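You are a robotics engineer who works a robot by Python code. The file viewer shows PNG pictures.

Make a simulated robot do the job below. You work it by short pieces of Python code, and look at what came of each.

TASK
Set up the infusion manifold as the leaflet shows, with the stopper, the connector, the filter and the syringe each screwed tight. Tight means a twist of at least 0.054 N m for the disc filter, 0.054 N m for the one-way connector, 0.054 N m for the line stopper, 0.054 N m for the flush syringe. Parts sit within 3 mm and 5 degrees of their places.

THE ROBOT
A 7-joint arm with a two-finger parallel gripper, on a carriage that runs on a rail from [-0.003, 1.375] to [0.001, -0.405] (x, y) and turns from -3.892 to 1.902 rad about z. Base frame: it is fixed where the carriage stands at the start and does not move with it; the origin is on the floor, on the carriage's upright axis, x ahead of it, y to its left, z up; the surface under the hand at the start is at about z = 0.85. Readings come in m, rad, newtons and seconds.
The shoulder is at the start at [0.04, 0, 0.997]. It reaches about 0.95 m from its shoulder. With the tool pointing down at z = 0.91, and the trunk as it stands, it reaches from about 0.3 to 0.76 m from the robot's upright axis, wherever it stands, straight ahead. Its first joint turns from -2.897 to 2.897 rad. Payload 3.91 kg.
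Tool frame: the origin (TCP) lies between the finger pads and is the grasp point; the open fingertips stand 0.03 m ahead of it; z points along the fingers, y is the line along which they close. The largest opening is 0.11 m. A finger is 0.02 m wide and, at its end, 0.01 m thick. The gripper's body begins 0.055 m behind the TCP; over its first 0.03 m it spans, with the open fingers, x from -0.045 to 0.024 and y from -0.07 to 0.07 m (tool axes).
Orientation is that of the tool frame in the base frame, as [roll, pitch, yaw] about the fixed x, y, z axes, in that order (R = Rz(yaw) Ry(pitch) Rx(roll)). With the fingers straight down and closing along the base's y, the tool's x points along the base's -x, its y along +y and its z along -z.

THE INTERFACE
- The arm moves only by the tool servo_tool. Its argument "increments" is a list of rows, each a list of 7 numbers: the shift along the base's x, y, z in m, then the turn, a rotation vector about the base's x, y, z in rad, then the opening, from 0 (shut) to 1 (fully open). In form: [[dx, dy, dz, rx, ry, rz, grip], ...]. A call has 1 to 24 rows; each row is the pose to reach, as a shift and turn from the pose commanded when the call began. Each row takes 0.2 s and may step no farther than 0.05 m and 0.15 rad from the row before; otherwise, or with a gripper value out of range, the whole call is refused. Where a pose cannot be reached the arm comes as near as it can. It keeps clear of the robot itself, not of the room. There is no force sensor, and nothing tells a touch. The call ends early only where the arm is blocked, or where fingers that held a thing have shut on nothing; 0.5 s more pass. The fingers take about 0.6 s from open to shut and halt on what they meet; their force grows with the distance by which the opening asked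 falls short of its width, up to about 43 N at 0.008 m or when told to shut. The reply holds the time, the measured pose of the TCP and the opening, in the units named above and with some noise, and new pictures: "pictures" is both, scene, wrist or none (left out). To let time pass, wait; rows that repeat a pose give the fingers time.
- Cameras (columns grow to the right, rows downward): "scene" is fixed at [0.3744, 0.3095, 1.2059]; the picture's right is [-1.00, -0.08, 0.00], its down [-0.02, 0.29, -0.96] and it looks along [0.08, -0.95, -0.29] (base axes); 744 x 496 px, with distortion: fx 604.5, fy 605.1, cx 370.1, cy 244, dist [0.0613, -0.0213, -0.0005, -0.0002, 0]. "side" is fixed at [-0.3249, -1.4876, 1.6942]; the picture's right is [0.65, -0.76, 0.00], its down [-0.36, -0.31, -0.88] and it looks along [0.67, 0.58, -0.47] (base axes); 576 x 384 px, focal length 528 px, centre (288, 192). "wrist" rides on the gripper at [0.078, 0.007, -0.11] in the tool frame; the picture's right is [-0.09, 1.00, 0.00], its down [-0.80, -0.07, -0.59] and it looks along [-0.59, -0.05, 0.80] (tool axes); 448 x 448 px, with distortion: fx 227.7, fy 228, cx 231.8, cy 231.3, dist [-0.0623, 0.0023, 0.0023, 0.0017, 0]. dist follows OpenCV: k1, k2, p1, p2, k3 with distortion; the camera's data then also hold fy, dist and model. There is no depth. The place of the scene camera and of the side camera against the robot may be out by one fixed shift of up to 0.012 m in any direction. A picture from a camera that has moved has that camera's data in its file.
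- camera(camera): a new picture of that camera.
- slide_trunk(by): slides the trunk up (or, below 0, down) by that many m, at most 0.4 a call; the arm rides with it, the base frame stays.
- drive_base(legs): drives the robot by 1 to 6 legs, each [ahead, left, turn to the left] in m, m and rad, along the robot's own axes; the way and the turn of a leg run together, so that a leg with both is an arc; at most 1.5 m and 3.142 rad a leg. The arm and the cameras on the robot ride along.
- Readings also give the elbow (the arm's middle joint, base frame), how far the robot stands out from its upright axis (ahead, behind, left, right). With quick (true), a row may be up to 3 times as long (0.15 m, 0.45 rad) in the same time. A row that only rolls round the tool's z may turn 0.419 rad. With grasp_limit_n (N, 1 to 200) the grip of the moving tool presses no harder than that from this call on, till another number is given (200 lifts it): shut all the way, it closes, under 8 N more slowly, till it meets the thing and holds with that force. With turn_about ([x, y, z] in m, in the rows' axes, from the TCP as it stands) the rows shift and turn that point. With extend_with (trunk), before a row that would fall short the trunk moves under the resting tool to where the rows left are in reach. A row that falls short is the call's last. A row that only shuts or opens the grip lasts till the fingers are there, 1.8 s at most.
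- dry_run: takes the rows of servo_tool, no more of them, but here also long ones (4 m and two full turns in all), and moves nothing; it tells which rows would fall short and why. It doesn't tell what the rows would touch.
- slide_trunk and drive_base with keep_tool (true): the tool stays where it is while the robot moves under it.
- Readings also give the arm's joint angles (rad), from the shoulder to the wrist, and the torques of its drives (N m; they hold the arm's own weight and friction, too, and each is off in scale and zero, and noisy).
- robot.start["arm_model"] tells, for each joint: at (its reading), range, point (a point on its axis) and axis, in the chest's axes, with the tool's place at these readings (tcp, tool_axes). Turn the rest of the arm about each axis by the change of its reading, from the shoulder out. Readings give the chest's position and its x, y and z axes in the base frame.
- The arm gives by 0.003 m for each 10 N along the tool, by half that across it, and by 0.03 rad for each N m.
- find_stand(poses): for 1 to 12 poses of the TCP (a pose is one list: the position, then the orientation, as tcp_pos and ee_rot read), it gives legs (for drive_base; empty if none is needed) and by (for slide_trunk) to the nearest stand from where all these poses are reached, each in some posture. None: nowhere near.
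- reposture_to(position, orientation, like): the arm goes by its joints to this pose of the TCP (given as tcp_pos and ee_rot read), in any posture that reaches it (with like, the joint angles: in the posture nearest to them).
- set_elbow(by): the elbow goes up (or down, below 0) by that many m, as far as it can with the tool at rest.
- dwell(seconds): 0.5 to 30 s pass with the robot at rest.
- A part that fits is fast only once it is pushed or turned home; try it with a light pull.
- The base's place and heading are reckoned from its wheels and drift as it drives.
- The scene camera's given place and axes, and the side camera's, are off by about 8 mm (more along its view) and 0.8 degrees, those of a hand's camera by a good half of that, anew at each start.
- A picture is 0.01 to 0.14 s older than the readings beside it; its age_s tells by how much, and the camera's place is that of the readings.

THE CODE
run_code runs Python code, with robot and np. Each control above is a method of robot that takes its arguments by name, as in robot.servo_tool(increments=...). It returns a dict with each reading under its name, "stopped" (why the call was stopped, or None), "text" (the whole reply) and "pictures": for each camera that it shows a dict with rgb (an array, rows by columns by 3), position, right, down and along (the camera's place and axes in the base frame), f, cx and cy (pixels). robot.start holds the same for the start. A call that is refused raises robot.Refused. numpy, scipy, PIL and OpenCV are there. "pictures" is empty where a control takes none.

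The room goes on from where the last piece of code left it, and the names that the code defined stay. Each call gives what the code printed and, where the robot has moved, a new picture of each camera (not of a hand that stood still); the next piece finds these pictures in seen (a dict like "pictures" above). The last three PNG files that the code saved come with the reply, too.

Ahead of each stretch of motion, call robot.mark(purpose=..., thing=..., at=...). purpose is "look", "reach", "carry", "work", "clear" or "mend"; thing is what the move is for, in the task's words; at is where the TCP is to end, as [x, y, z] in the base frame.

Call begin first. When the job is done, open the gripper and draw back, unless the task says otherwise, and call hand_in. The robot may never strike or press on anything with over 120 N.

Request:
begin()

```text
The code runs in /workdir/runs/start0.
time: 0.0
tcp_pos: [0.4145, -0.219, 1.2015]
ee_rot: [3.141, 0.001, 3.141]
opening: 0.11
joint angles: [0.515, 0.094, -0.017, 1.484, 0.002, 1.562, -0.532]
joint torques: [0.19, -13.91, 0.28, -8.86, 0.21, 0.3, -0.11]
elbow: [0.1052, -0.0365, 1.373]
trunk travel left (down, up): [-0.442, 0.148]
robot x, y, heading: [-0.0016, -0.0018, 0.0]
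stands out: [0.467, 0.209, 1.585, 0.615]
chest position: [-0.0001, 0.0002, 0.9966]
chest axes: [[1.0, 0.0, 0.0], [0.0, 1.0, 0.0], [0.0, 0.0, 1.0]]
at 0 s; pictures: scene, wrist, side
```

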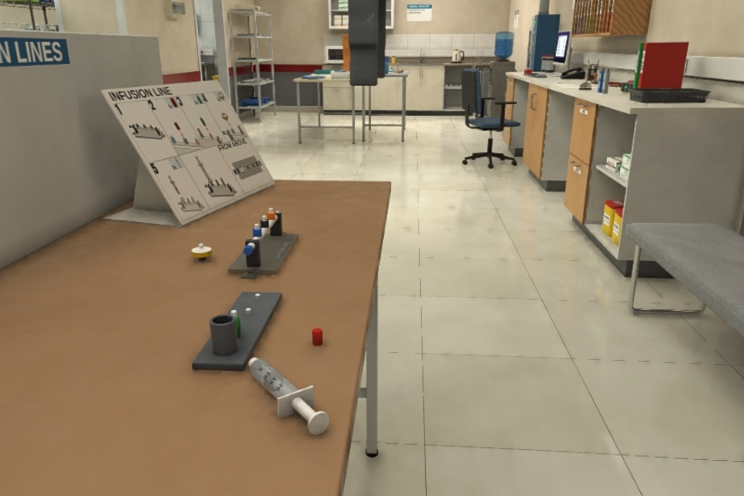

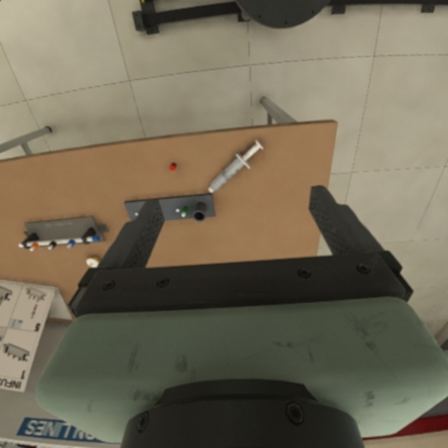

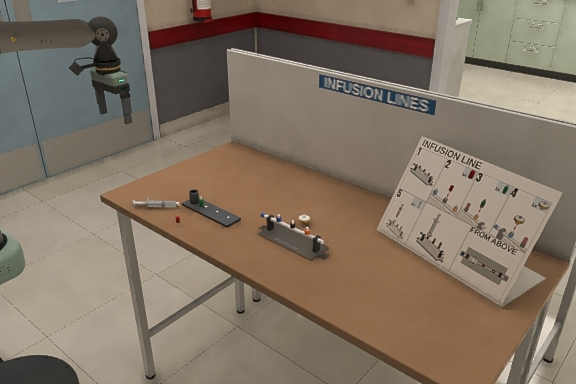

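```python
import cv2, json
from PIL import Image
s=robot.start
print(s.keys())
print(s['arm_model'])
for k,p in s['pictures'].items():
    print(k,{a:(b if a!='rgb' else b.shape) for a,b in p.items()})
def crop(p,x0,y0,x1,y1,sc,name):
    im=p['rgb'] if isinstance(p,dict) else p
    c=cv2.resize(np.ascontiguousarray(im[y0:y1,x0:x1]),None,fx=sc,fy=sc,interpolation=cv2.INTER_CUBIC)
    Image.fromarray(np.clip(c,0,255).astype(np.uint8)).save(name)
P=s['pictures']
crop(P['side'],370,125,570,315,6,'a.png')
crop(P['scene'],90,70,290,240,6,'b.png')
crop(P['scene'],170,190,370,450,5,'c.png')
```

```text
dict_keys(['stopped', 'text', 'time', 'tcp_pos', 'ee_rot', 'opening', 'joint angles', 'joint torques', 'elbow', 'trunk travel left (down, up)', 'robot x, y, heading', 'stands out', 'chest position', 'chest axes', 'pictures', 'arm_model'])
{'at': [0.51574, 0.09477, -0.01693, 1.48423, 0.00157, 1.56259, -0.5325], 'range': [[-2.86234, 2.86234], [-1.46608, 2.05949], [-2.56563, 2.56563], [0.03491, 2.56563], [-2.86234, 2.86234], [-2.00713, 2.00713], [-3.00197, 3.00197]], 'point': [[0.04, 0.0, -0.16], [0.04, 0.0, 0.0], [0.0494, -0.0053, 0.1135], [0.1037, -0.0369, 0.3747], [0.2033, -0.0954, 0.4116], [0.4142, -0.2197, 0.4096], [0.4142, -0.2197, 0.3396]], 'axis': [[0.0, 0.0, -1.0], [0.4931, 0.8699, 0.0], [0.0824, -0.0467, 0.9955], [0.5077, 0.8616, -0.0016], [0.8615, -0.5077, -0.0082], [0.5077, 0.8615, 0.0], [0.0, 0.0, -1.0]], 'slides': [False, False, False, False, False, False, False], 'tcp': [0.4142, -0.2197, 0.2046], 'tool_axes': [[-1.0, 0.0, 0.0], [0.0, 1.0, 0.0], [0.0, 0.0, -1.0]]}
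scene {'position': array([0.3744, 0.3095, 1.2059]), 'right': array([-0.9967, -0.0807,  0.    ]), 'down': array([-0.0235,  0.2898, -0.9568]), 'along': array([ 0.0773, -0.9537, -0.2907]), 'f': 604.5, 'cx': 370.1, 'cy': 244.0, 'fy': 605.1, 'dist': array([ 0.0613, -0.0213, -0.0005, -0.0002,  0.    ]), 'model': 'radial', 'age_s': 0.078, 'rgb': (496, 744, 3)}
wrist {'position': array([ 0.3345, -0.2135,  1.3097]), 'right': array([ 0.088 ,  0.9961, -0.0021]), 'down': array([ 0.8007, -0.0694,  0.5951]), 'along': array([ 0.5926, -0.054 , -0.8037]), 'f': 227.7, 'cx': 231.8, 'cy': 231.3, 'fy': 228.0, 'dist': array([-0.0623,  0.0023,  0.0023,  0.0017,  0.    ]), 'model': 'radial', 'age_s': 0.079, 'rgb': (448, 448, 3)}
side {'position': array([-0.3249, -1.4876,  1.6942]), 'right': array([ 0.6538, -0.7567,  0.    ]), 'down': array([-0.3589, -0.3101, -0.8804]), 'along': array([ 0.6662,  0.5756, -0.4743]), 'f': 527.5, 'cx': 288.0, 'cy': 192.0, 'age_s': 0.09, 'rgb': (384, 576, 3)}
at 0 s; pictures: a.png, b.png, c.png
```

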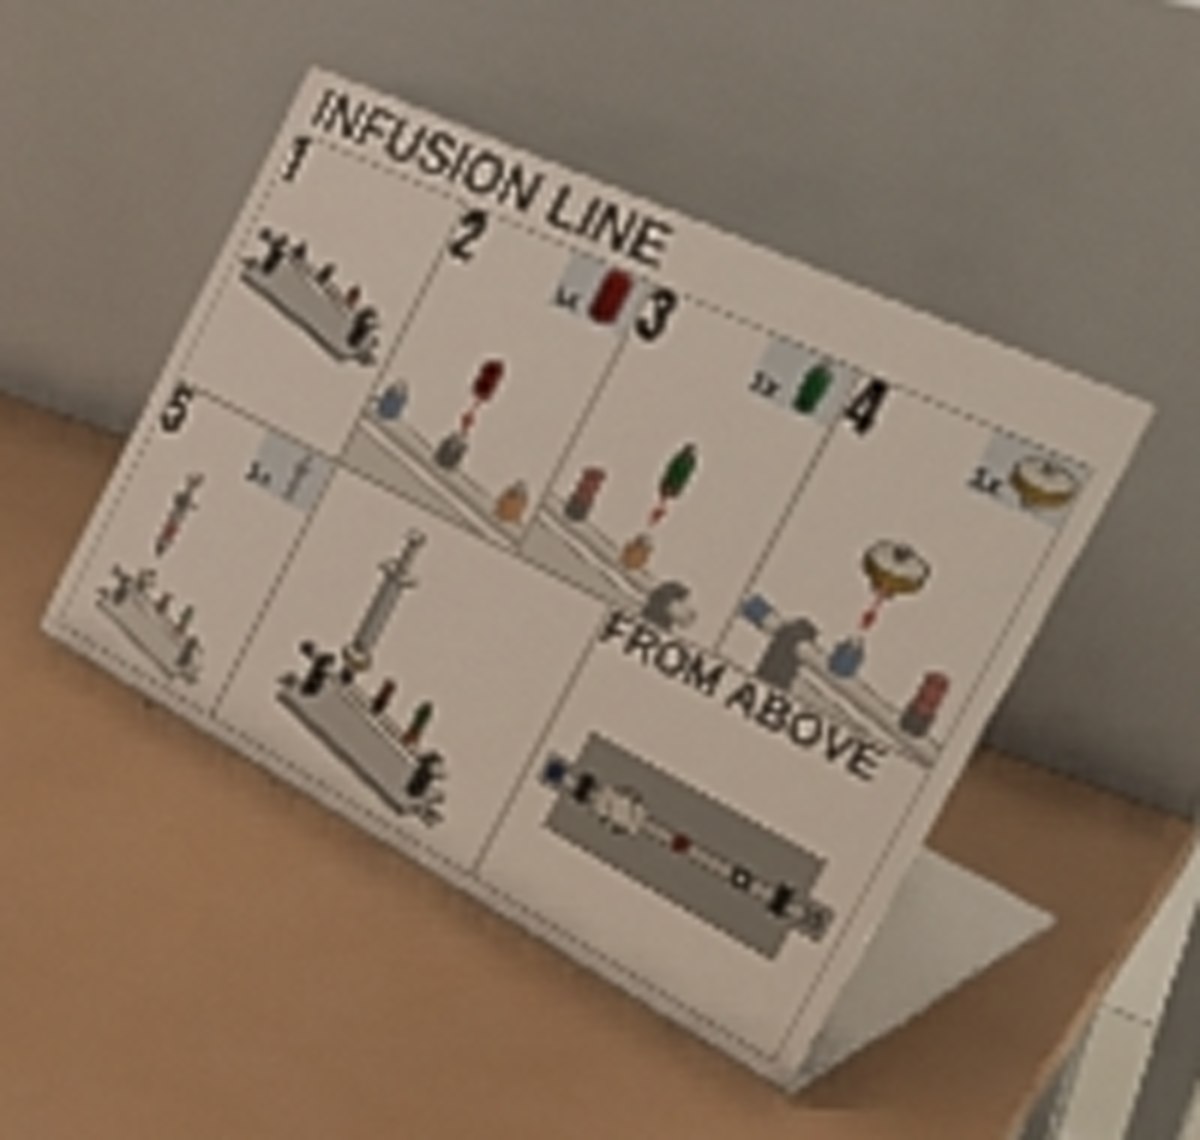

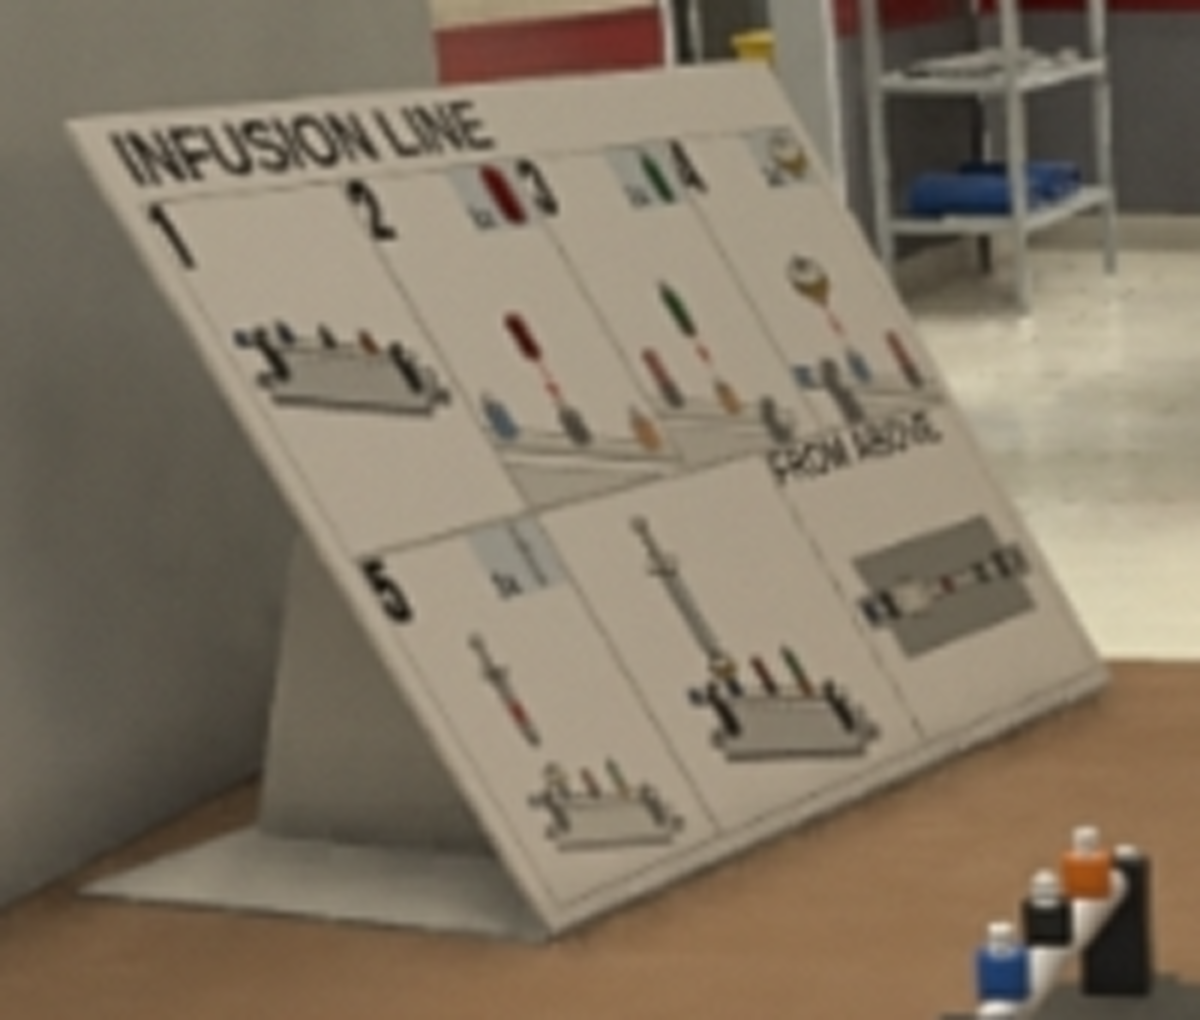

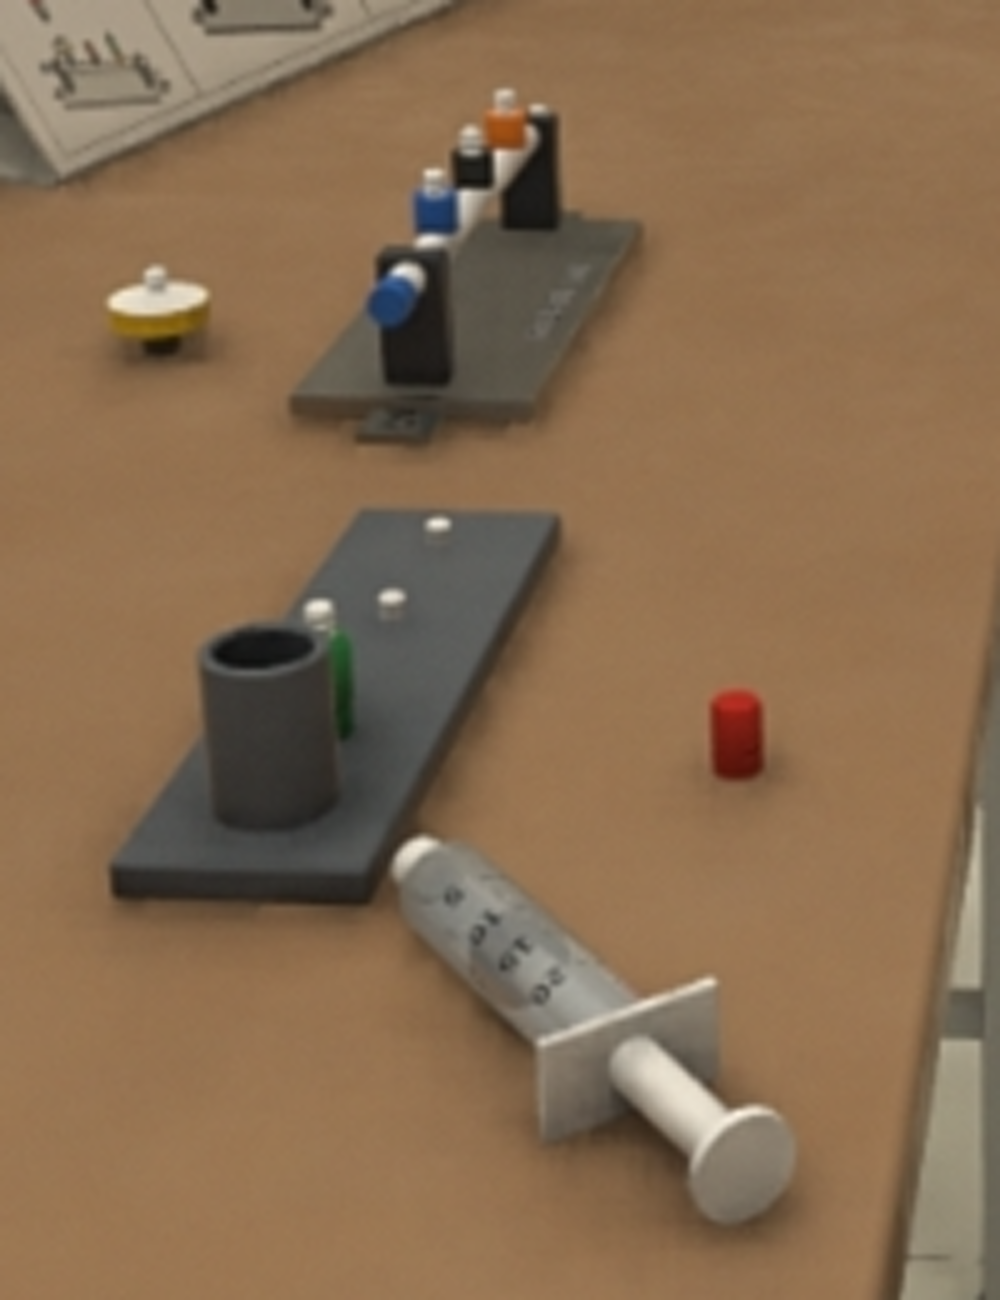

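```python
def avg(cam,n=8):
    ims=[];
    for i in range(n):
        r=robot.camera(camera=cam); p=r['pictures'][cam]; ims.append(p['rgb'].astype(np.float32))
    q=dict(p); q['rgb']=np.mean(ims,0); return q
r=robot.camera(camera='wrist'); print(r['text']); print({a:b for a,b in r['pictures']['wrist'].items() if a!='rgb'})
r=robot.camera(camera='wrist'); print({a:b for a,b in r['pictures']['wrist'].items() if a!='rgb'})
A0={c:avg(c) for c in ['scene','side','wrist']}
crop(A0['side'],120,175,340,275,6,'a.png')
crop(A0['wrist'],0,125,280,285,5,'b.png')
crop(A0['side'],370,125,570,315,6,'c.png')
```

```text
taken
{'position': array([ 0.3345, -0.2135,  1.3097]), 'right': array([ 0.088 ,  0.9961, -0.0021]), 'down': array([ 0.8007, -0.0694,  0.5951]), 'along': array([ 0.5926, -0.054 , -0.8037]), 'f': 227.7, 'cx': 231.8, 'cy': 231.3, 'fy': 228.0, 'dist': array([-0.0623,  0.0023,  0.0023,  0.0017,  0.    ]), 'model': 'radial', 'age_s': 0.079}
{'position': array([ 0.3345, -0.2135,  1.3097]), 'right': array([ 0.088 ,  0.9961, -0.0021]), 'down': array([ 0.8007, -0.0694,  0.5951]), 'along': array([ 0.5926, -0.054 , -0.8037]), 'f': 227.7, 'cx': 231.8, 'cy': 231.3, 'fy': 228.0, 'dist': array([-0.0623,  0.0023,  0.0023,  0.0017,  0.    ]), 'model': 'radial', 'age_s': 0.079}
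at 0 s; pictures: a.png, b.png, c.png
```

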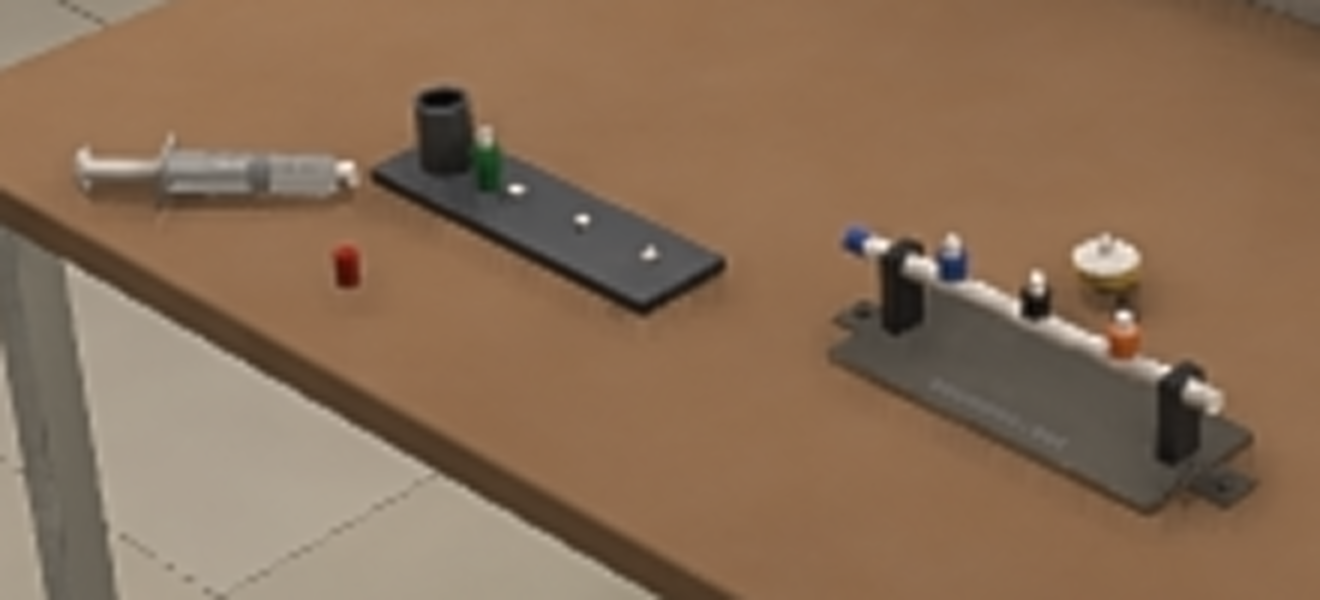

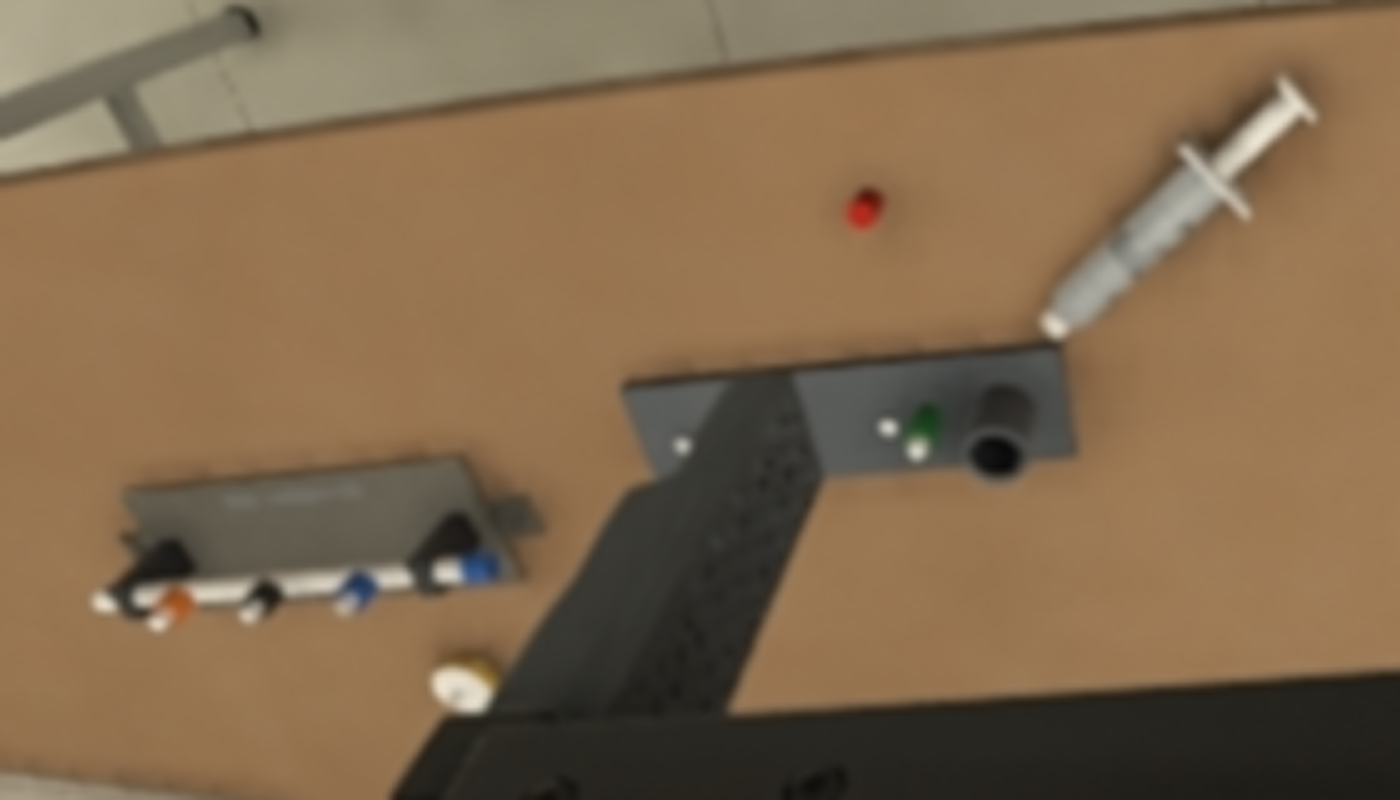

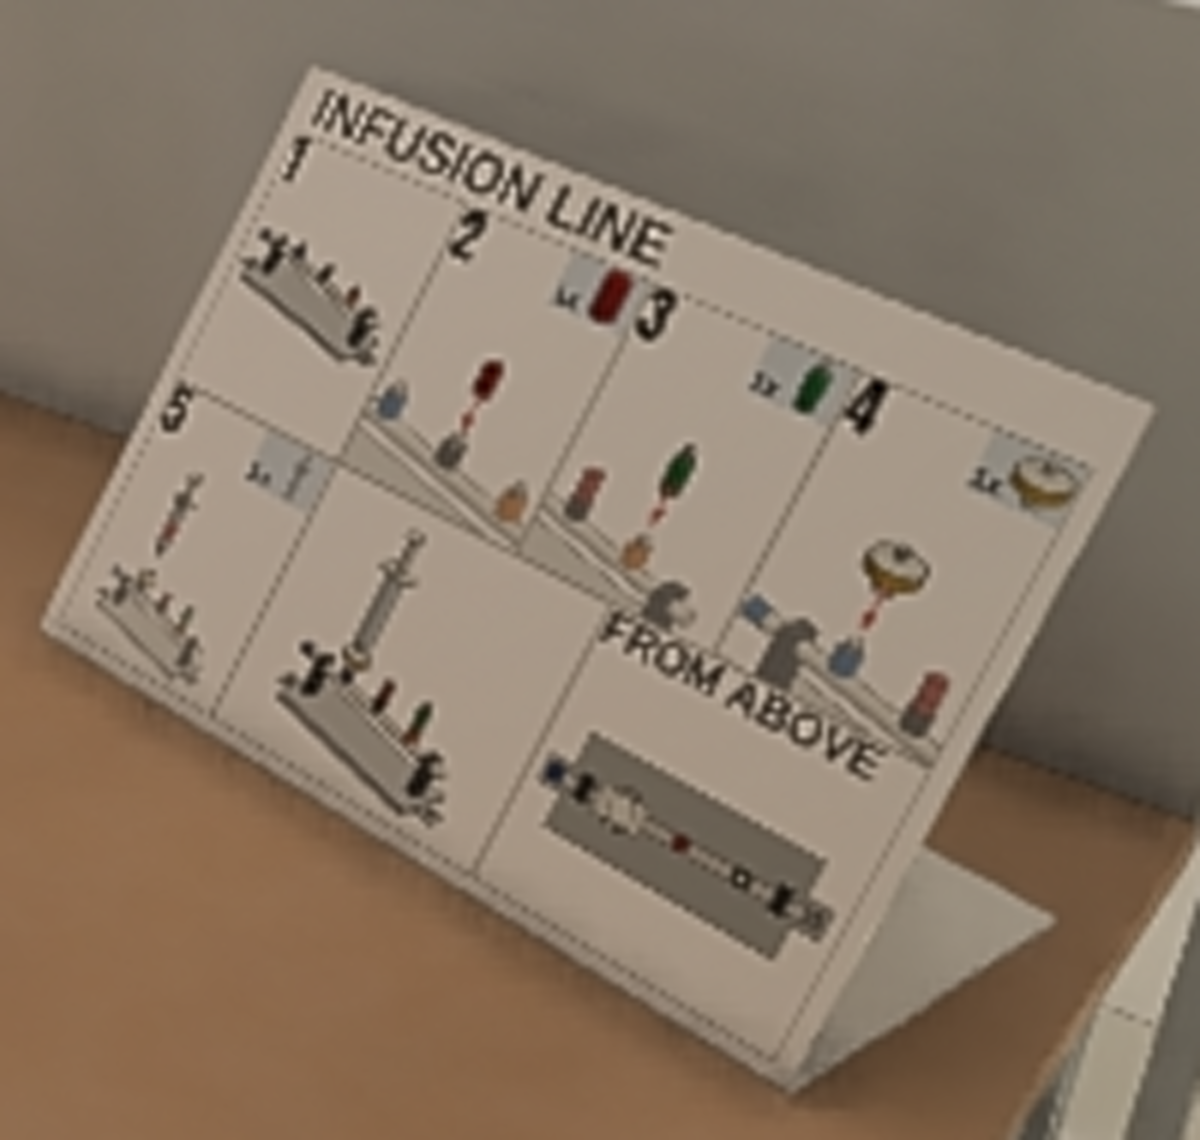

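```python
from scipy.spatial.transform import Rotation as Rot
from scipy.optimize import least_squares
np.set_printoptions(precision=4,suppress=True,linewidth=150)
def Kof(p): return np.array([[p['f'],0,p['cx']],[0,p.get('fy',p['f']),p['cy']],[0,0,1.]]), np.array(p.get('dist',np.zeros(5)),float)
def Rof(p):
    R=np.array([p['right'],p['down'],p['along']]).T
    u,_,v=np.linalg.svd(R); return u@v
def ray(p,uv):
    K,d=Kof(p); n=cv2.undistortPointsIter(np.array([[uv]],float),K,d,None,None,(3,50,1e-9))[0,0]
    v=Rof(p)@np.array([n[0],n[1],1]); return np.array(p['position']),v/np.linalg.norm(v)
def proj(p,X):
    K,d=Kof(p); X=np.atleast_2d(X); Xc=(X-p['position'])@Rof(p)
    return cv2.projectPoints(Xc,np.zeros(3),np.zeros(3),K,d)[0][:,0].squeeze()
def onz(p,uv,z):
    o,v=ray(p,uv); return o+v*(z-o[2])/v[2]
def tri(rs):
    A=np.zeros((3,3));b=np.zeros(3)
    for o,v in rs:
        M=np.eye(3)-np.outer(v,v);A+=M;b+=M@o
    X=np.linalg.solve(A,b); return X,[np.linalg.norm(np.cross(X-o,v)) for o,v in rs]
def uc(x0,y0,sc,d): return {k:(x0+(v[0]+.5)/sc-.5,y0+(v[1]+.5)/sc-.5) for k,v in d.items()}
O0={'scene':uc(170,190,5,dict(stop=(737,703),blue=(433,176),black=(471,132),orange=(505,95),filt=(155,271),conn=(319,607),peg1=(438,524),peg2=(391,597),tA=(361,511),tB=(560,514),tC=(370,872),tD=(111,866),cup=(265,648),pl=(742,1165),mA=(641,222),mB=(533,402),mC=(291,397))),
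'side':uc(120,175,6,dict(stop=(346,252),blue=(952,239),black=(1037,275),orange=(1124,316),filt=(1106,238),conn=(485,131),peg1=(649,251),peg2=(582,218),peg3=(516,188),tA=(725,260),tB=(645,303),tC=(372,173),cup=(442,97),pl=(82,170),tip=(357,175),mA=(1148,506),mB=(829,350))),
'wrist':uc(0,125,5,dict(stop=(862,214),conn=(917,450),cup=(996,455),peg1=(682,446),peg3=(887,428),tB=(622,388),tC=(1058,347),tD=(1077,453),blue=(345,606),black=(249,614),orange=(158,623),filt=(457,694),pl=(1299,99),tip=(1048,331),mA=(124,493),mB=(461,457),mC=(524,579)))}
X0={}
for k in set().union(*[set(v) for v in O0.values()]):
    rs=[ray(A0[c],O0[c][k]) for c in O0 if k in O0[c]]
    if len(rs)>1: X0[k],e=tri(rs)
for k in sorted(X0): print(k,X0[k],np.array(tri([ray(A0[c],O0[c][k]) for c in O0 if k in O0[c]])[1]))
```

```text
black [ 0.6314 -0.6748  0.935 ] [0.0166 0.0062 0.013 ]
blue [ 0.6307 -0.6228  0.9344] [0.0157 0.0061 0.0121]
conn [ 0.5843 -0.3424  0.9106] [0.011  0.0052 0.0073]
cup [ 0.5859 -0.3074  0.9167] [0.01   0.0044 0.0068]
filt [ 0.7294 -0.6357  0.8944] [0.0174 0.0055 0.0149]
mA [ 0.5943 -0.7731  0.8735] [0.0188 0.0081 0.0137]
mB [ 0.591  -0.5783  0.8739] [0.0149 0.0069 0.0115]
mC [ 0.6556 -0.554   0.8916] [0.0104 0.0104]
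orange [ 0.6323 -0.7267  0.9347] [0.0173 0.0069 0.0127]
peg1 [ 0.5883 -0.4589  0.8834] [0.0123 0.0063 0.0079]
peg2 [ 0.5895 -0.4152  0.8857] [0.0079 0.0079]
peg3 [ 0.5865 -0.3598  0.8755] [0.0008 0.0008]
pl [ 0.4566 -0.1746  0.88  ] [0.0069 0.0071 0.0005]
stop [ 0.4867 -0.3491  0.8863] [0.01   0.0066 0.0057]
tA [ 0.6184 -0.4896  0.8787] [0.0095 0.0095]
tB [ 0.5607 -0.4828  0.8761] [0.0133 0.0069 0.0098]
tC [ 0.5572 -0.2813  0.8755] [0.0096 0.006  0.0052]
tD [ 0.6115 -0.2756  0.8823] [0.008 0.008]
tip [ 0.5462 -0.2811  0.8723] [0.0003 0.0003]
at 0 s; pictures: none, as the robot has not moved
```

```python
crop(A0['scene'],320,0,420,100,10,'a.png')
crop(A0['side'],60,30,160,135,10,'b.png')
crop(A0['wrist'],60,160,420,330,4,'c.png')
r=robot.camera(camera='wrist'); print({k:v for k,v in r.items() if k!='pictures'})
T=np.array(s['tcp_pos'])
for c in A0:
    print(c,[proj(A0[c],T+[dx,dy,-0.03]) for dy in (-0.055,0.055) for dx in (-0.01,0.01)])
```

```text
{'stopped': None, 'text': 'taken', 'taken': ''}
scene [array([388.3494,  97.8239]), array([367.0922,  97.7248]), array([380.8563, 106.5678]), array([354.8432, 106.4054])]
side [array([125.4242, 126.4776]), array([131.6937, 124.4625]), array([102.9499, 117.2213]), array([109.1548, 115.3724])]
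wrist [array([154.0317, 199.5343]), array([161.6565, 223.285 ]), array([315.6755, 186.8016]), array([312.2239, 212.3209])]
at 0 s; pictures: a.png, b.png, c.png
```

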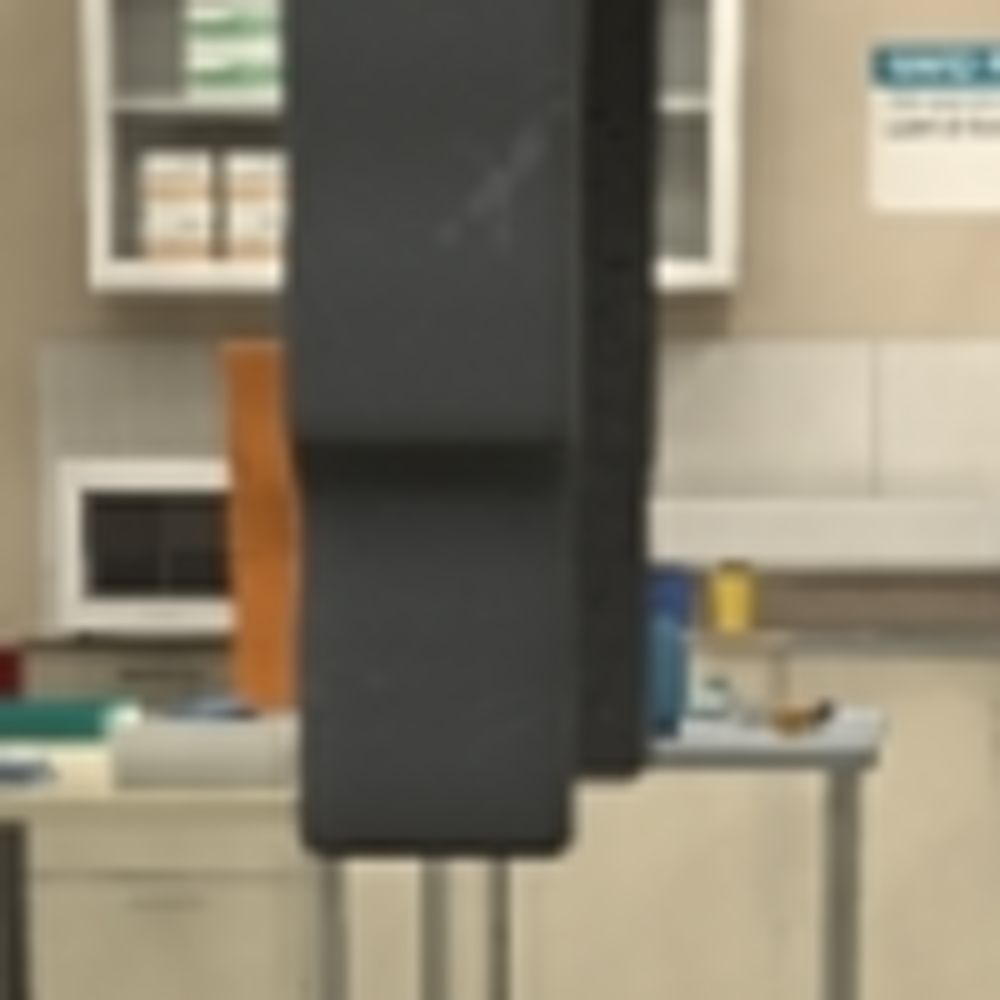

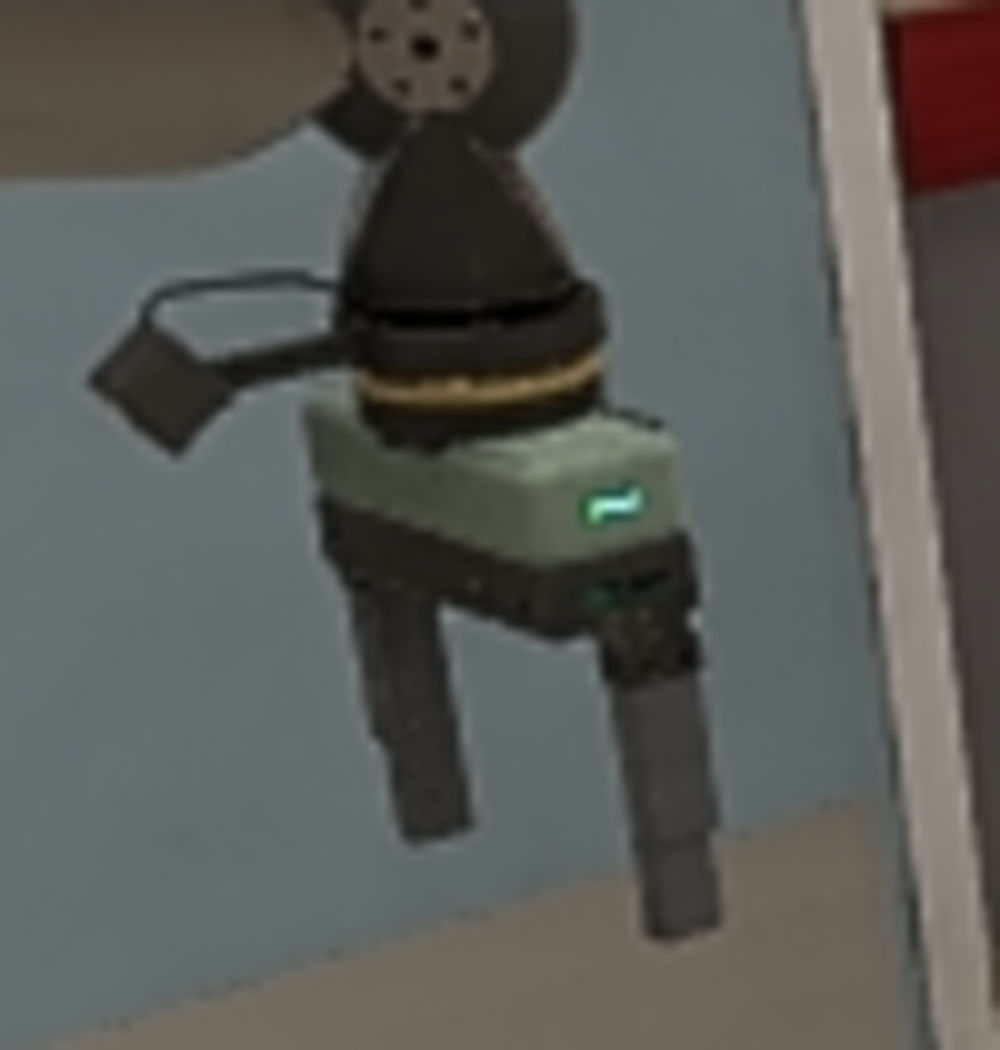

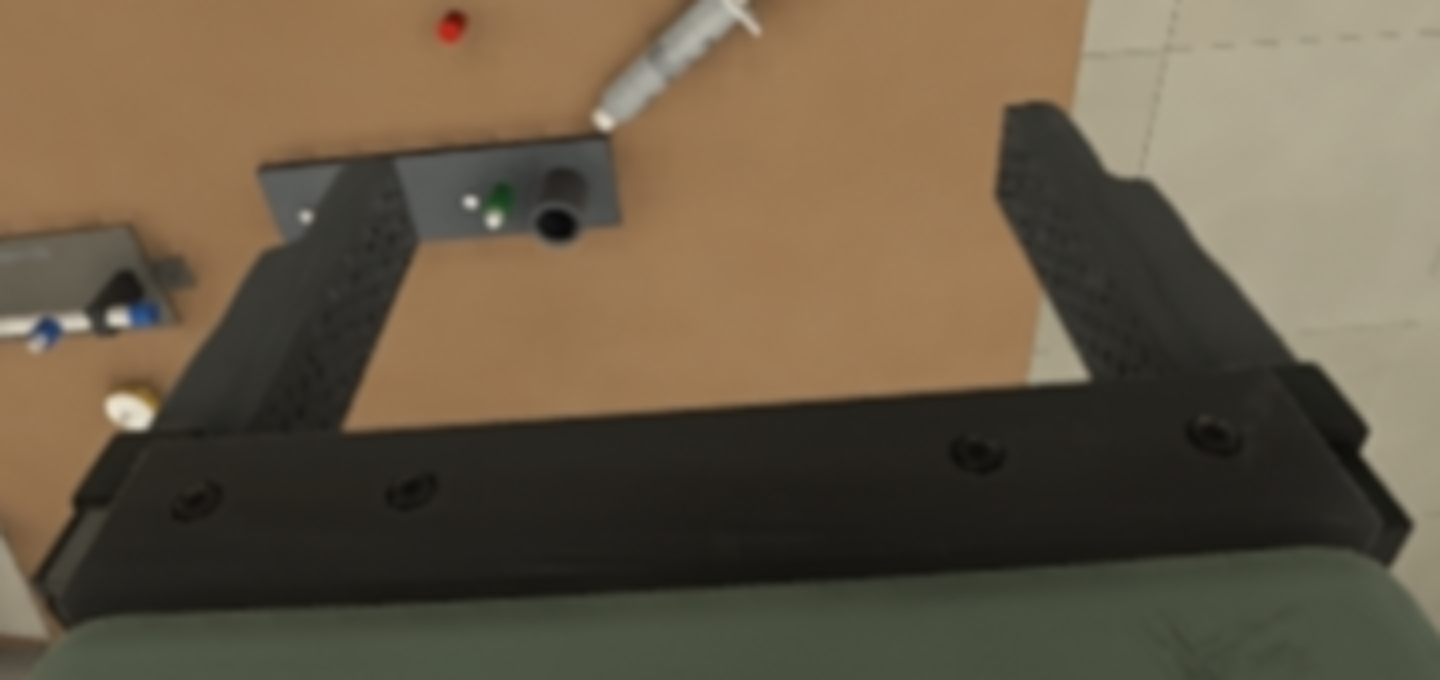

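```python
def pose(r): return np.array(r['tcp_pos'],float), Rot.from_euler('xyz',r['ee_rot']).as_matrix()
p0,R0=pose(s)
w=A0['wrist']
print('handeye by reading',R0.T@(w['position']-p0)); print(R0.T@Rof(w))
am=s['arm_model']; pm=np.array(am['tcp'])+np.array(s['chest position']); Rm=np.array(am['tool_axes']).T
print('handeye by model',Rm.T@(w['position']-pm)); print(Rm.T@Rof(w))
def corr(p,d):
    q=dict(p); R=Rof(p); q['position']=np.array(p['position'])+R@d[:3]; R2=R@Rot.from_rotvec(d[3:]).as_matrix()
    q['right'],q['down'],q['along']=R2.T; return q
F={'scene':uc(320,0,10,{(-.01,.065,.03):(302,857),(.01,.065,.03):(573,857),(.01,-.055,.03):(645,778)}),
'side':uc(60,30,10,{(.01,-.065,.03):(663,943),(-.01,-.065,.03):(721,927),(-.01,.055,.03):(474,826)}),
'wrist':uc(60,160,4,{(.01,.055,.03):(1005,105),(-.01,.055,.03):(995,195),(.01,-.055,.03):(393,156),(-.01,-.055,.03):(420,245)})}
names=sorted(X0); cams=['scene','side','wrist']
def res(x):
    out=[]; L=dict(zip(names,x[18:].reshape(-1,3)))
    for i,c in enumerate(cams):
        d=x[6*i:6*i+6]; q=corr(A0[c],d)
        ks=list(O0[c]); out+=list(((proj(q,np.array([L[k] for k in ks]))-np.array([O0[c][k] for k in ks]))/0.4).ravel())
        ks=list(F[c]); out+=list(((proj(q,p0+np.array(ks)@R0.T)-np.array([F[c][k] for k in ks]))/0.8).ravel())
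        sp,sr=(0.004,0.007) if c=='wrist' else (0.01,0.012)
        out+=list(d[:3]/sp)+list(d[3:]/sr)
    for g in (['tA','tB','tC','tD'],['blue','black','orange'],['mA','mB','mC'],['peg1','peg2','peg3']):
        z=np.array([L[k][2] for k in g]); out+=list((z-z.mean())/0.0002)
    return np.array(out)
x=np.r_[np.zeros(18),np.array([X0[k] for k in names]).ravel()]
so=least_squares(res,x,loss='soft_l1',x_scale=0.01); x=so.x
print(so.cost); print(x[:18].reshape(3,6))
L=dict(zip(names,x[18:].reshape(-1,3))); D={c:x[6*i:6*i+6] for i,c in enumerate(cams)}
C0={c:corr(A0[c],D[c]) for c in cams}
for k in names: print(k,L[k],[ (c,np.round(proj(C0[c],L[k])-O0[c][k],1)) for c in cams if k in O0[c]])
crop(A0['scene'],297,317,337,357,25,'a.png')
crop(A0['scene'],180,200,310,290,10,'b.png')
```

```text
handeye by reading [ 0.0799  0.0055 -0.1083]
[[-0.0874 -0.8013 -0.5918]
 [ 0.9962 -0.0686 -0.0541]
 [ 0.0028 -0.5943  0.8042]]
handeye by model [ 0.0796  0.006  -0.1085]
[[-0.088  -0.8007 -0.5926]
 [ 0.9961 -0.0694 -0.054 ]
 [ 0.0021 -0.5951  0.8037]]
19.119839810093524
[[-0.0016  0.0068 -0.0013 -0.0207  0.0087  0.0019]
 [-0.0038  0.0102  0.0069  0.0013  0.0046  0.0025]
 [ 0.0002  0.0025 -0.0085  0.0009 -0.0005  0.0027]]
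black [ 0.6313 -0.6814  0.9205] [('scene', array([ 0., -0.])), ('side', array([0.1, 0.3])), ('wrist', array([ 0.1, -0. ]))]
blue [ 0.6311 -0.6289  0.9205] [('scene', array([ 0.1, -0.3])), ('side', array([-0. ,  0.1])), ('wrist', array([0.1, 0.1]))]
conn [ 0.5881 -0.3445  0.8954] [('scene', array([0.1, 0.1])), ('side', array([ 0., -0.])), ('wrist', array([0. , 0.3]))]
cup [ 0.5899 -0.3088  0.9014] [('scene', array([ 0., -0.])), ('side', array([-0.1,  0.2])), ('wrist', array([0. , 0.2]))]
filt [ 0.7317 -0.6412  0.8804] [('scene', array([0.1, 0.1])), ('side', array([-0.1,  0.1])), ('wrist', array([-0. ,  1.2]))]
mA [ 0.5928 -0.7788  0.8586] [('scene', array([-0.1,  0.2])), ('side', array([ 0.1, -0.3])), ('wrist', array([-0.2, -0.2]))]
mB [ 0.5913 -0.5833  0.8586] [('scene', array([-0.3,  0.1])), ('side', array([-0.3,  0.2])), ('wrist', array([-0.4, -0. ]))]
mC [ 0.6691 -0.5828  0.8586] [('scene', array([ 0.1, -0. ])), ('wrist', array([0.1, 0.2]))]
orange [ 0.6314 -0.7333  0.9205] [('scene', array([ 0. , -0.2])), ('side', array([ 0.2, -0. ])), ('wrist', array([ 0.2, -0.4]))]
peg1 [ 0.5907 -0.4628  0.8677] [('scene', array([ 0. , -0.3])), ('side', array([0.3, 0.1])), ('wrist', array([ 0.4, -0.2]))]
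peg2 [ 0.5906 -0.4123  0.8677] [('scene', array([-0. , -0.1])), ('side', array([-0.1,  0.1]))]
peg3 [ 0.5904 -0.364   0.8677] [('side', array([ 0.3, -0. ])), ('wrist', array([ 0.1, -0.2]))]
pl [ 0.4593 -0.1711  0.8644] [('scene', array([-0.1, -0. ])), ('side', array([ 0.3, -0.1])), ('wrist', array([ 0. , -0.5]))]
stop [ 0.4883 -0.3508  0.8702] [('scene', array([-0.,  0.])), ('side', array([-0.2,  0. ])), ('wrist', array([-0.1,  0.1]))]
tA [ 0.6196 -0.4866  0.8604] [('scene', array([0.1, 0. ])), ('side', array([ 0.1, -0.5]))]
tB [ 0.5618 -0.4872  0.8605] [('scene', array([-0.2,  0.3])), ('side', array([-0.3,  0.1])), ('wrist', array([-0.6,  0.1]))]
tC [ 0.5605 -0.281   0.8604] [('scene', array([-0.1, -0. ])), ('side', array([-0.2, -0.4])), ('wrist', array([-0.2, -0.1]))]
tD [ 0.6187 -0.2797  0.8605] [('scene', array([0.1, 0.1])), ('wrist', array([0. , 0.5]))]
tip [ 0.5508 -0.2833  0.8633] [('side', array([ 0.2, -0.2])), ('wrist', array([ 0. , -0.2]))]
at 0 s; pictures: a.png, b.png
```

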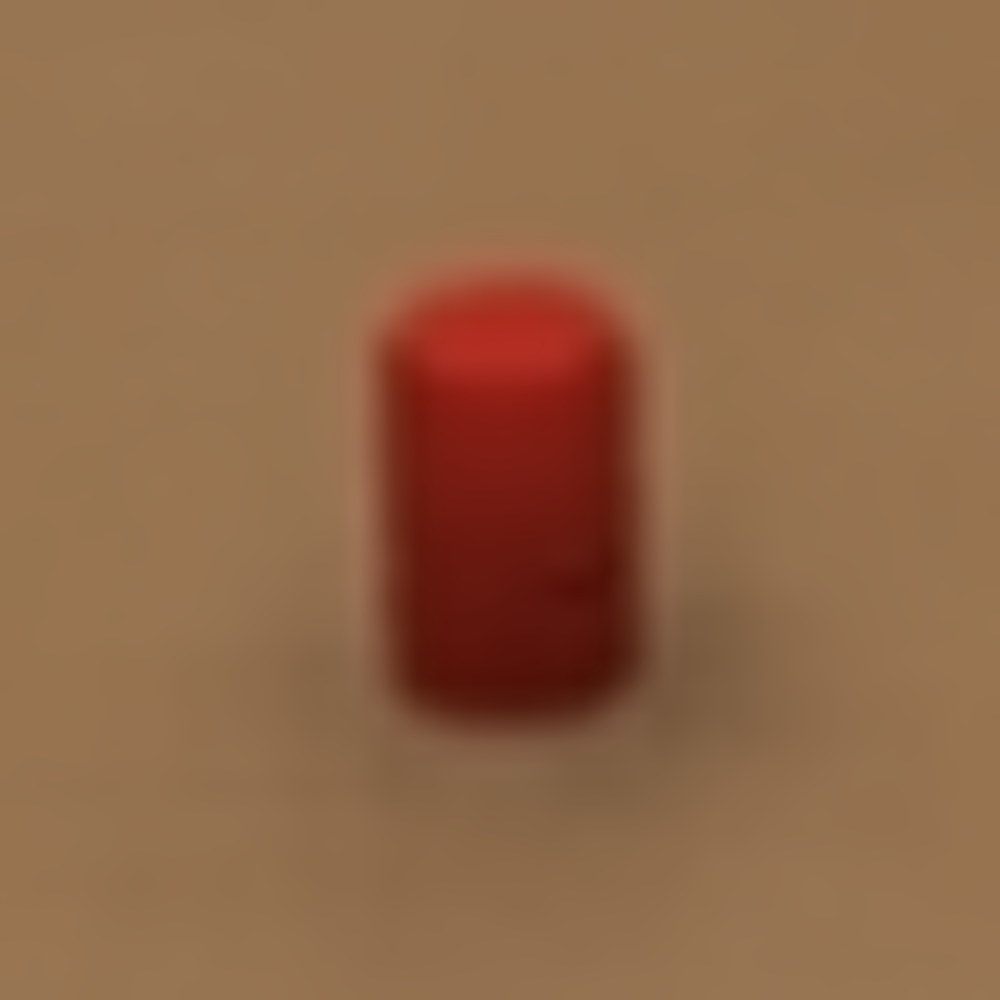

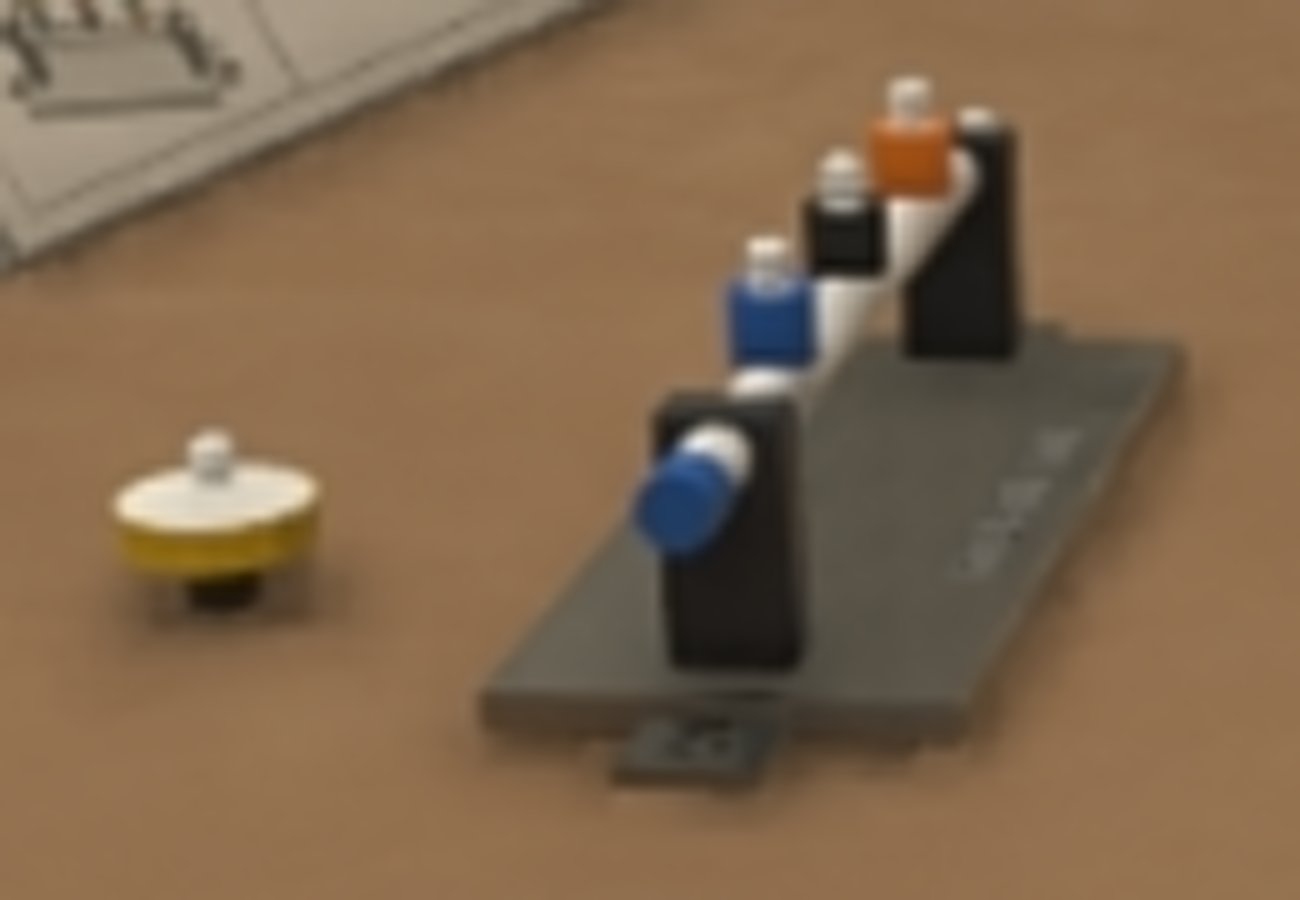

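```python
RD=np.diag([-1.,1,-1])
def Rz(a): return Rot.from_rotvec([0,0,np.radians(a)]).as_matrix()
class S: pass
S.p=pm.copy(); S.R=RD.copy(); S.g=0.11; S.log=[]; S.last=s
def show(r):
    p,R=pose(r)
    print('t',r['time'],'stop',r['stopped'],'p',p,'dp mm',np.round((p-S.p)*1e3,1),'dR',np.round(Rot.from_matrix(R@S.R.T).as_rotvec(),4),'open',r['opening'])
    print('   q',r['joint angles'],'tau',r['joint torques'],'chest',r['chest position'])
def mkrows(ps):
    return [[*map(float,p-S.p),*map(float,Rot.from_matrix(R@S.R.T).as_rotvec()),float(np.clip(g/0.11,0,1))] for p,R,g in ps]
def send(ps,quiet=False,**kw):
    for i in range(0,len(ps),24):
        ch=ps[i:i+24]
        r=robot.servo_tool(increments=mkrows(ch),**kw)
        S.p,S.R,S.g=ch[-1][0].copy(),ch[-1][1].copy(),ch[-1][2]; S.last=r
        S.log.append((S.p.copy(),S.R.copy(),{k:v for k,v in r.items() if k!='pictures'}))
        if r['stopped']: print('STOPPED',r['text']); break
    if not quiet: show(r)
    return r
def path(pts,R1=None,g=None,v=0.04,w=0.13,nmin=2,rspan=(0,1),gspan=(0,1),rad=0.03,start=None):
    # rounded polyline from the commanded pose, eased at both ends
    p0_,R0_,g0=start or (S.p,S.R,S.g)
    P_=[p0_]+[np.array(p,float) for p in pts]; R1=R0_ if R1 is None else R1; g=g0 if g is None else g
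    d=[P_[0]]
    for i in range(1,len(P_)-1):
        a,b,c=P_[i-1],P_[i],P_[i+1]; la,lc=np.linalg.norm(a-b),np.linalg.norm(c-b)
        A=b+(a-b)/la*min(rad,la/2); C=b+(c-b)/lc*min(rad,lc/2)
        d+=[(1-t)**2*A+2*t*(1-t)*b+t*t*C for t in np.linspace(0,1,12)]
    d=np.array(d+[P_[-1]]); sl=np.r_[0,np.cumsum(np.linalg.norm(np.diff(d,axis=0),axis=1)+1e-9)]; Lt=sl[-1]
    rv=Rot.from_matrix(R1@R0_.T).as_rotvec(); u=np.linspace(0,1,801)
    fr=lambda u,sp: np.clip((u-sp[0])/(sp[1]-sp[0]),0,1)
    cost=np.r_[0,np.cumsum(np.maximum(np.diff(u)*Lt/v,np.diff(fr(u,rspan))*np.linalg.norm(rv)/w)+1e-9)]
    n=max(nmin,int(np.ceil(cost[-1]+1.4))); wt=np.ones(n); wt[0]=wt[-1]=0.45
    if n>4: wt[1]=wt[-2]=0.85
    us=np.interp(np.cumsum(wt)/wt.sum()*cost[-1],cost,u)
    return [(np.array([np.interp(x*Lt,sl,d[:,j]) for j in range(3)]),Rot.from_rotvec(rv*fr(x,rspan)).as_matrix()@R0_,g0+(g-g0)*fr(x,gspan)) for x in us]
V=[dict(A0,r=s,cp=S.p.copy(),cR=S.R.copy(),epoch=0)]; S.epoch=0
def snap(n=4):
    v={c:avg(c,n) for c in cams}; v.update(r=S.last,cp=S.p.copy(),cR=S.R.copy(),epoch=S.epoch); V.append(v); print('view',len(V)-1); return v
tg=[0.4883,-0.3508,0.965]
robot.mark(purpose='reach',thing='line stopper',at=[0.4883,-0.3508,0.886])
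r=send(path([[0.4883,-0.3508,1.02],tg],g=0.05,rad=0.06)); print(r['text'])
v=snap(); crop(v['wrist'],0,0,448,300,3,'a.png')
```

```text
t 2.3 stop None p [ 0.4875 -0.3514  0.9637] dp mm [-0.8 -0.6 -1.3] dR [ 0.0006 -0.002   0.0016] open 0.0497
   q [0.621, 0.552, -0.065, 1.497, 0.038, 1.093, -0.695] tau [0.81, -22.46, -0.2, -8.73, 0.16, 0.38, -0.16] chest [-0.0001, 0.0002, 0.9966]
time: 2.3
tcp_pos: [0.4875, -0.3514, 0.9637]
ee_rot: [3.141, 0.002, -3.14]
opening: 0.0497
joint angles: [0.621, 0.552, -0.065, 1.497, 0.038, 1.093, -0.695]
joint torques: [0.81, -22.46, -0.2, -8.73, 0.16, 0.38, -0.16]
elbow: [0.2284, -0.1354, 1.2996]
joints allow a turn about the tool's z of: [4.363, -2.967]
trunk travel left (down, up): [-0.442, 0.148]
robot x, y, heading: [-0.0016, -0.0018, 0.0]
stands out: [0.544, 0.209, 1.585, 0.615]
chest position: [-0.0001, 0.0002, 0.9966]
chest axes: [[1.0, 0.0, -0.0001], [0.0, 1.0, 0.0], [0.0001, 0.0, 1.0]]
view 1
at 2 s; pictures: scene, wrist, side, a.png
```

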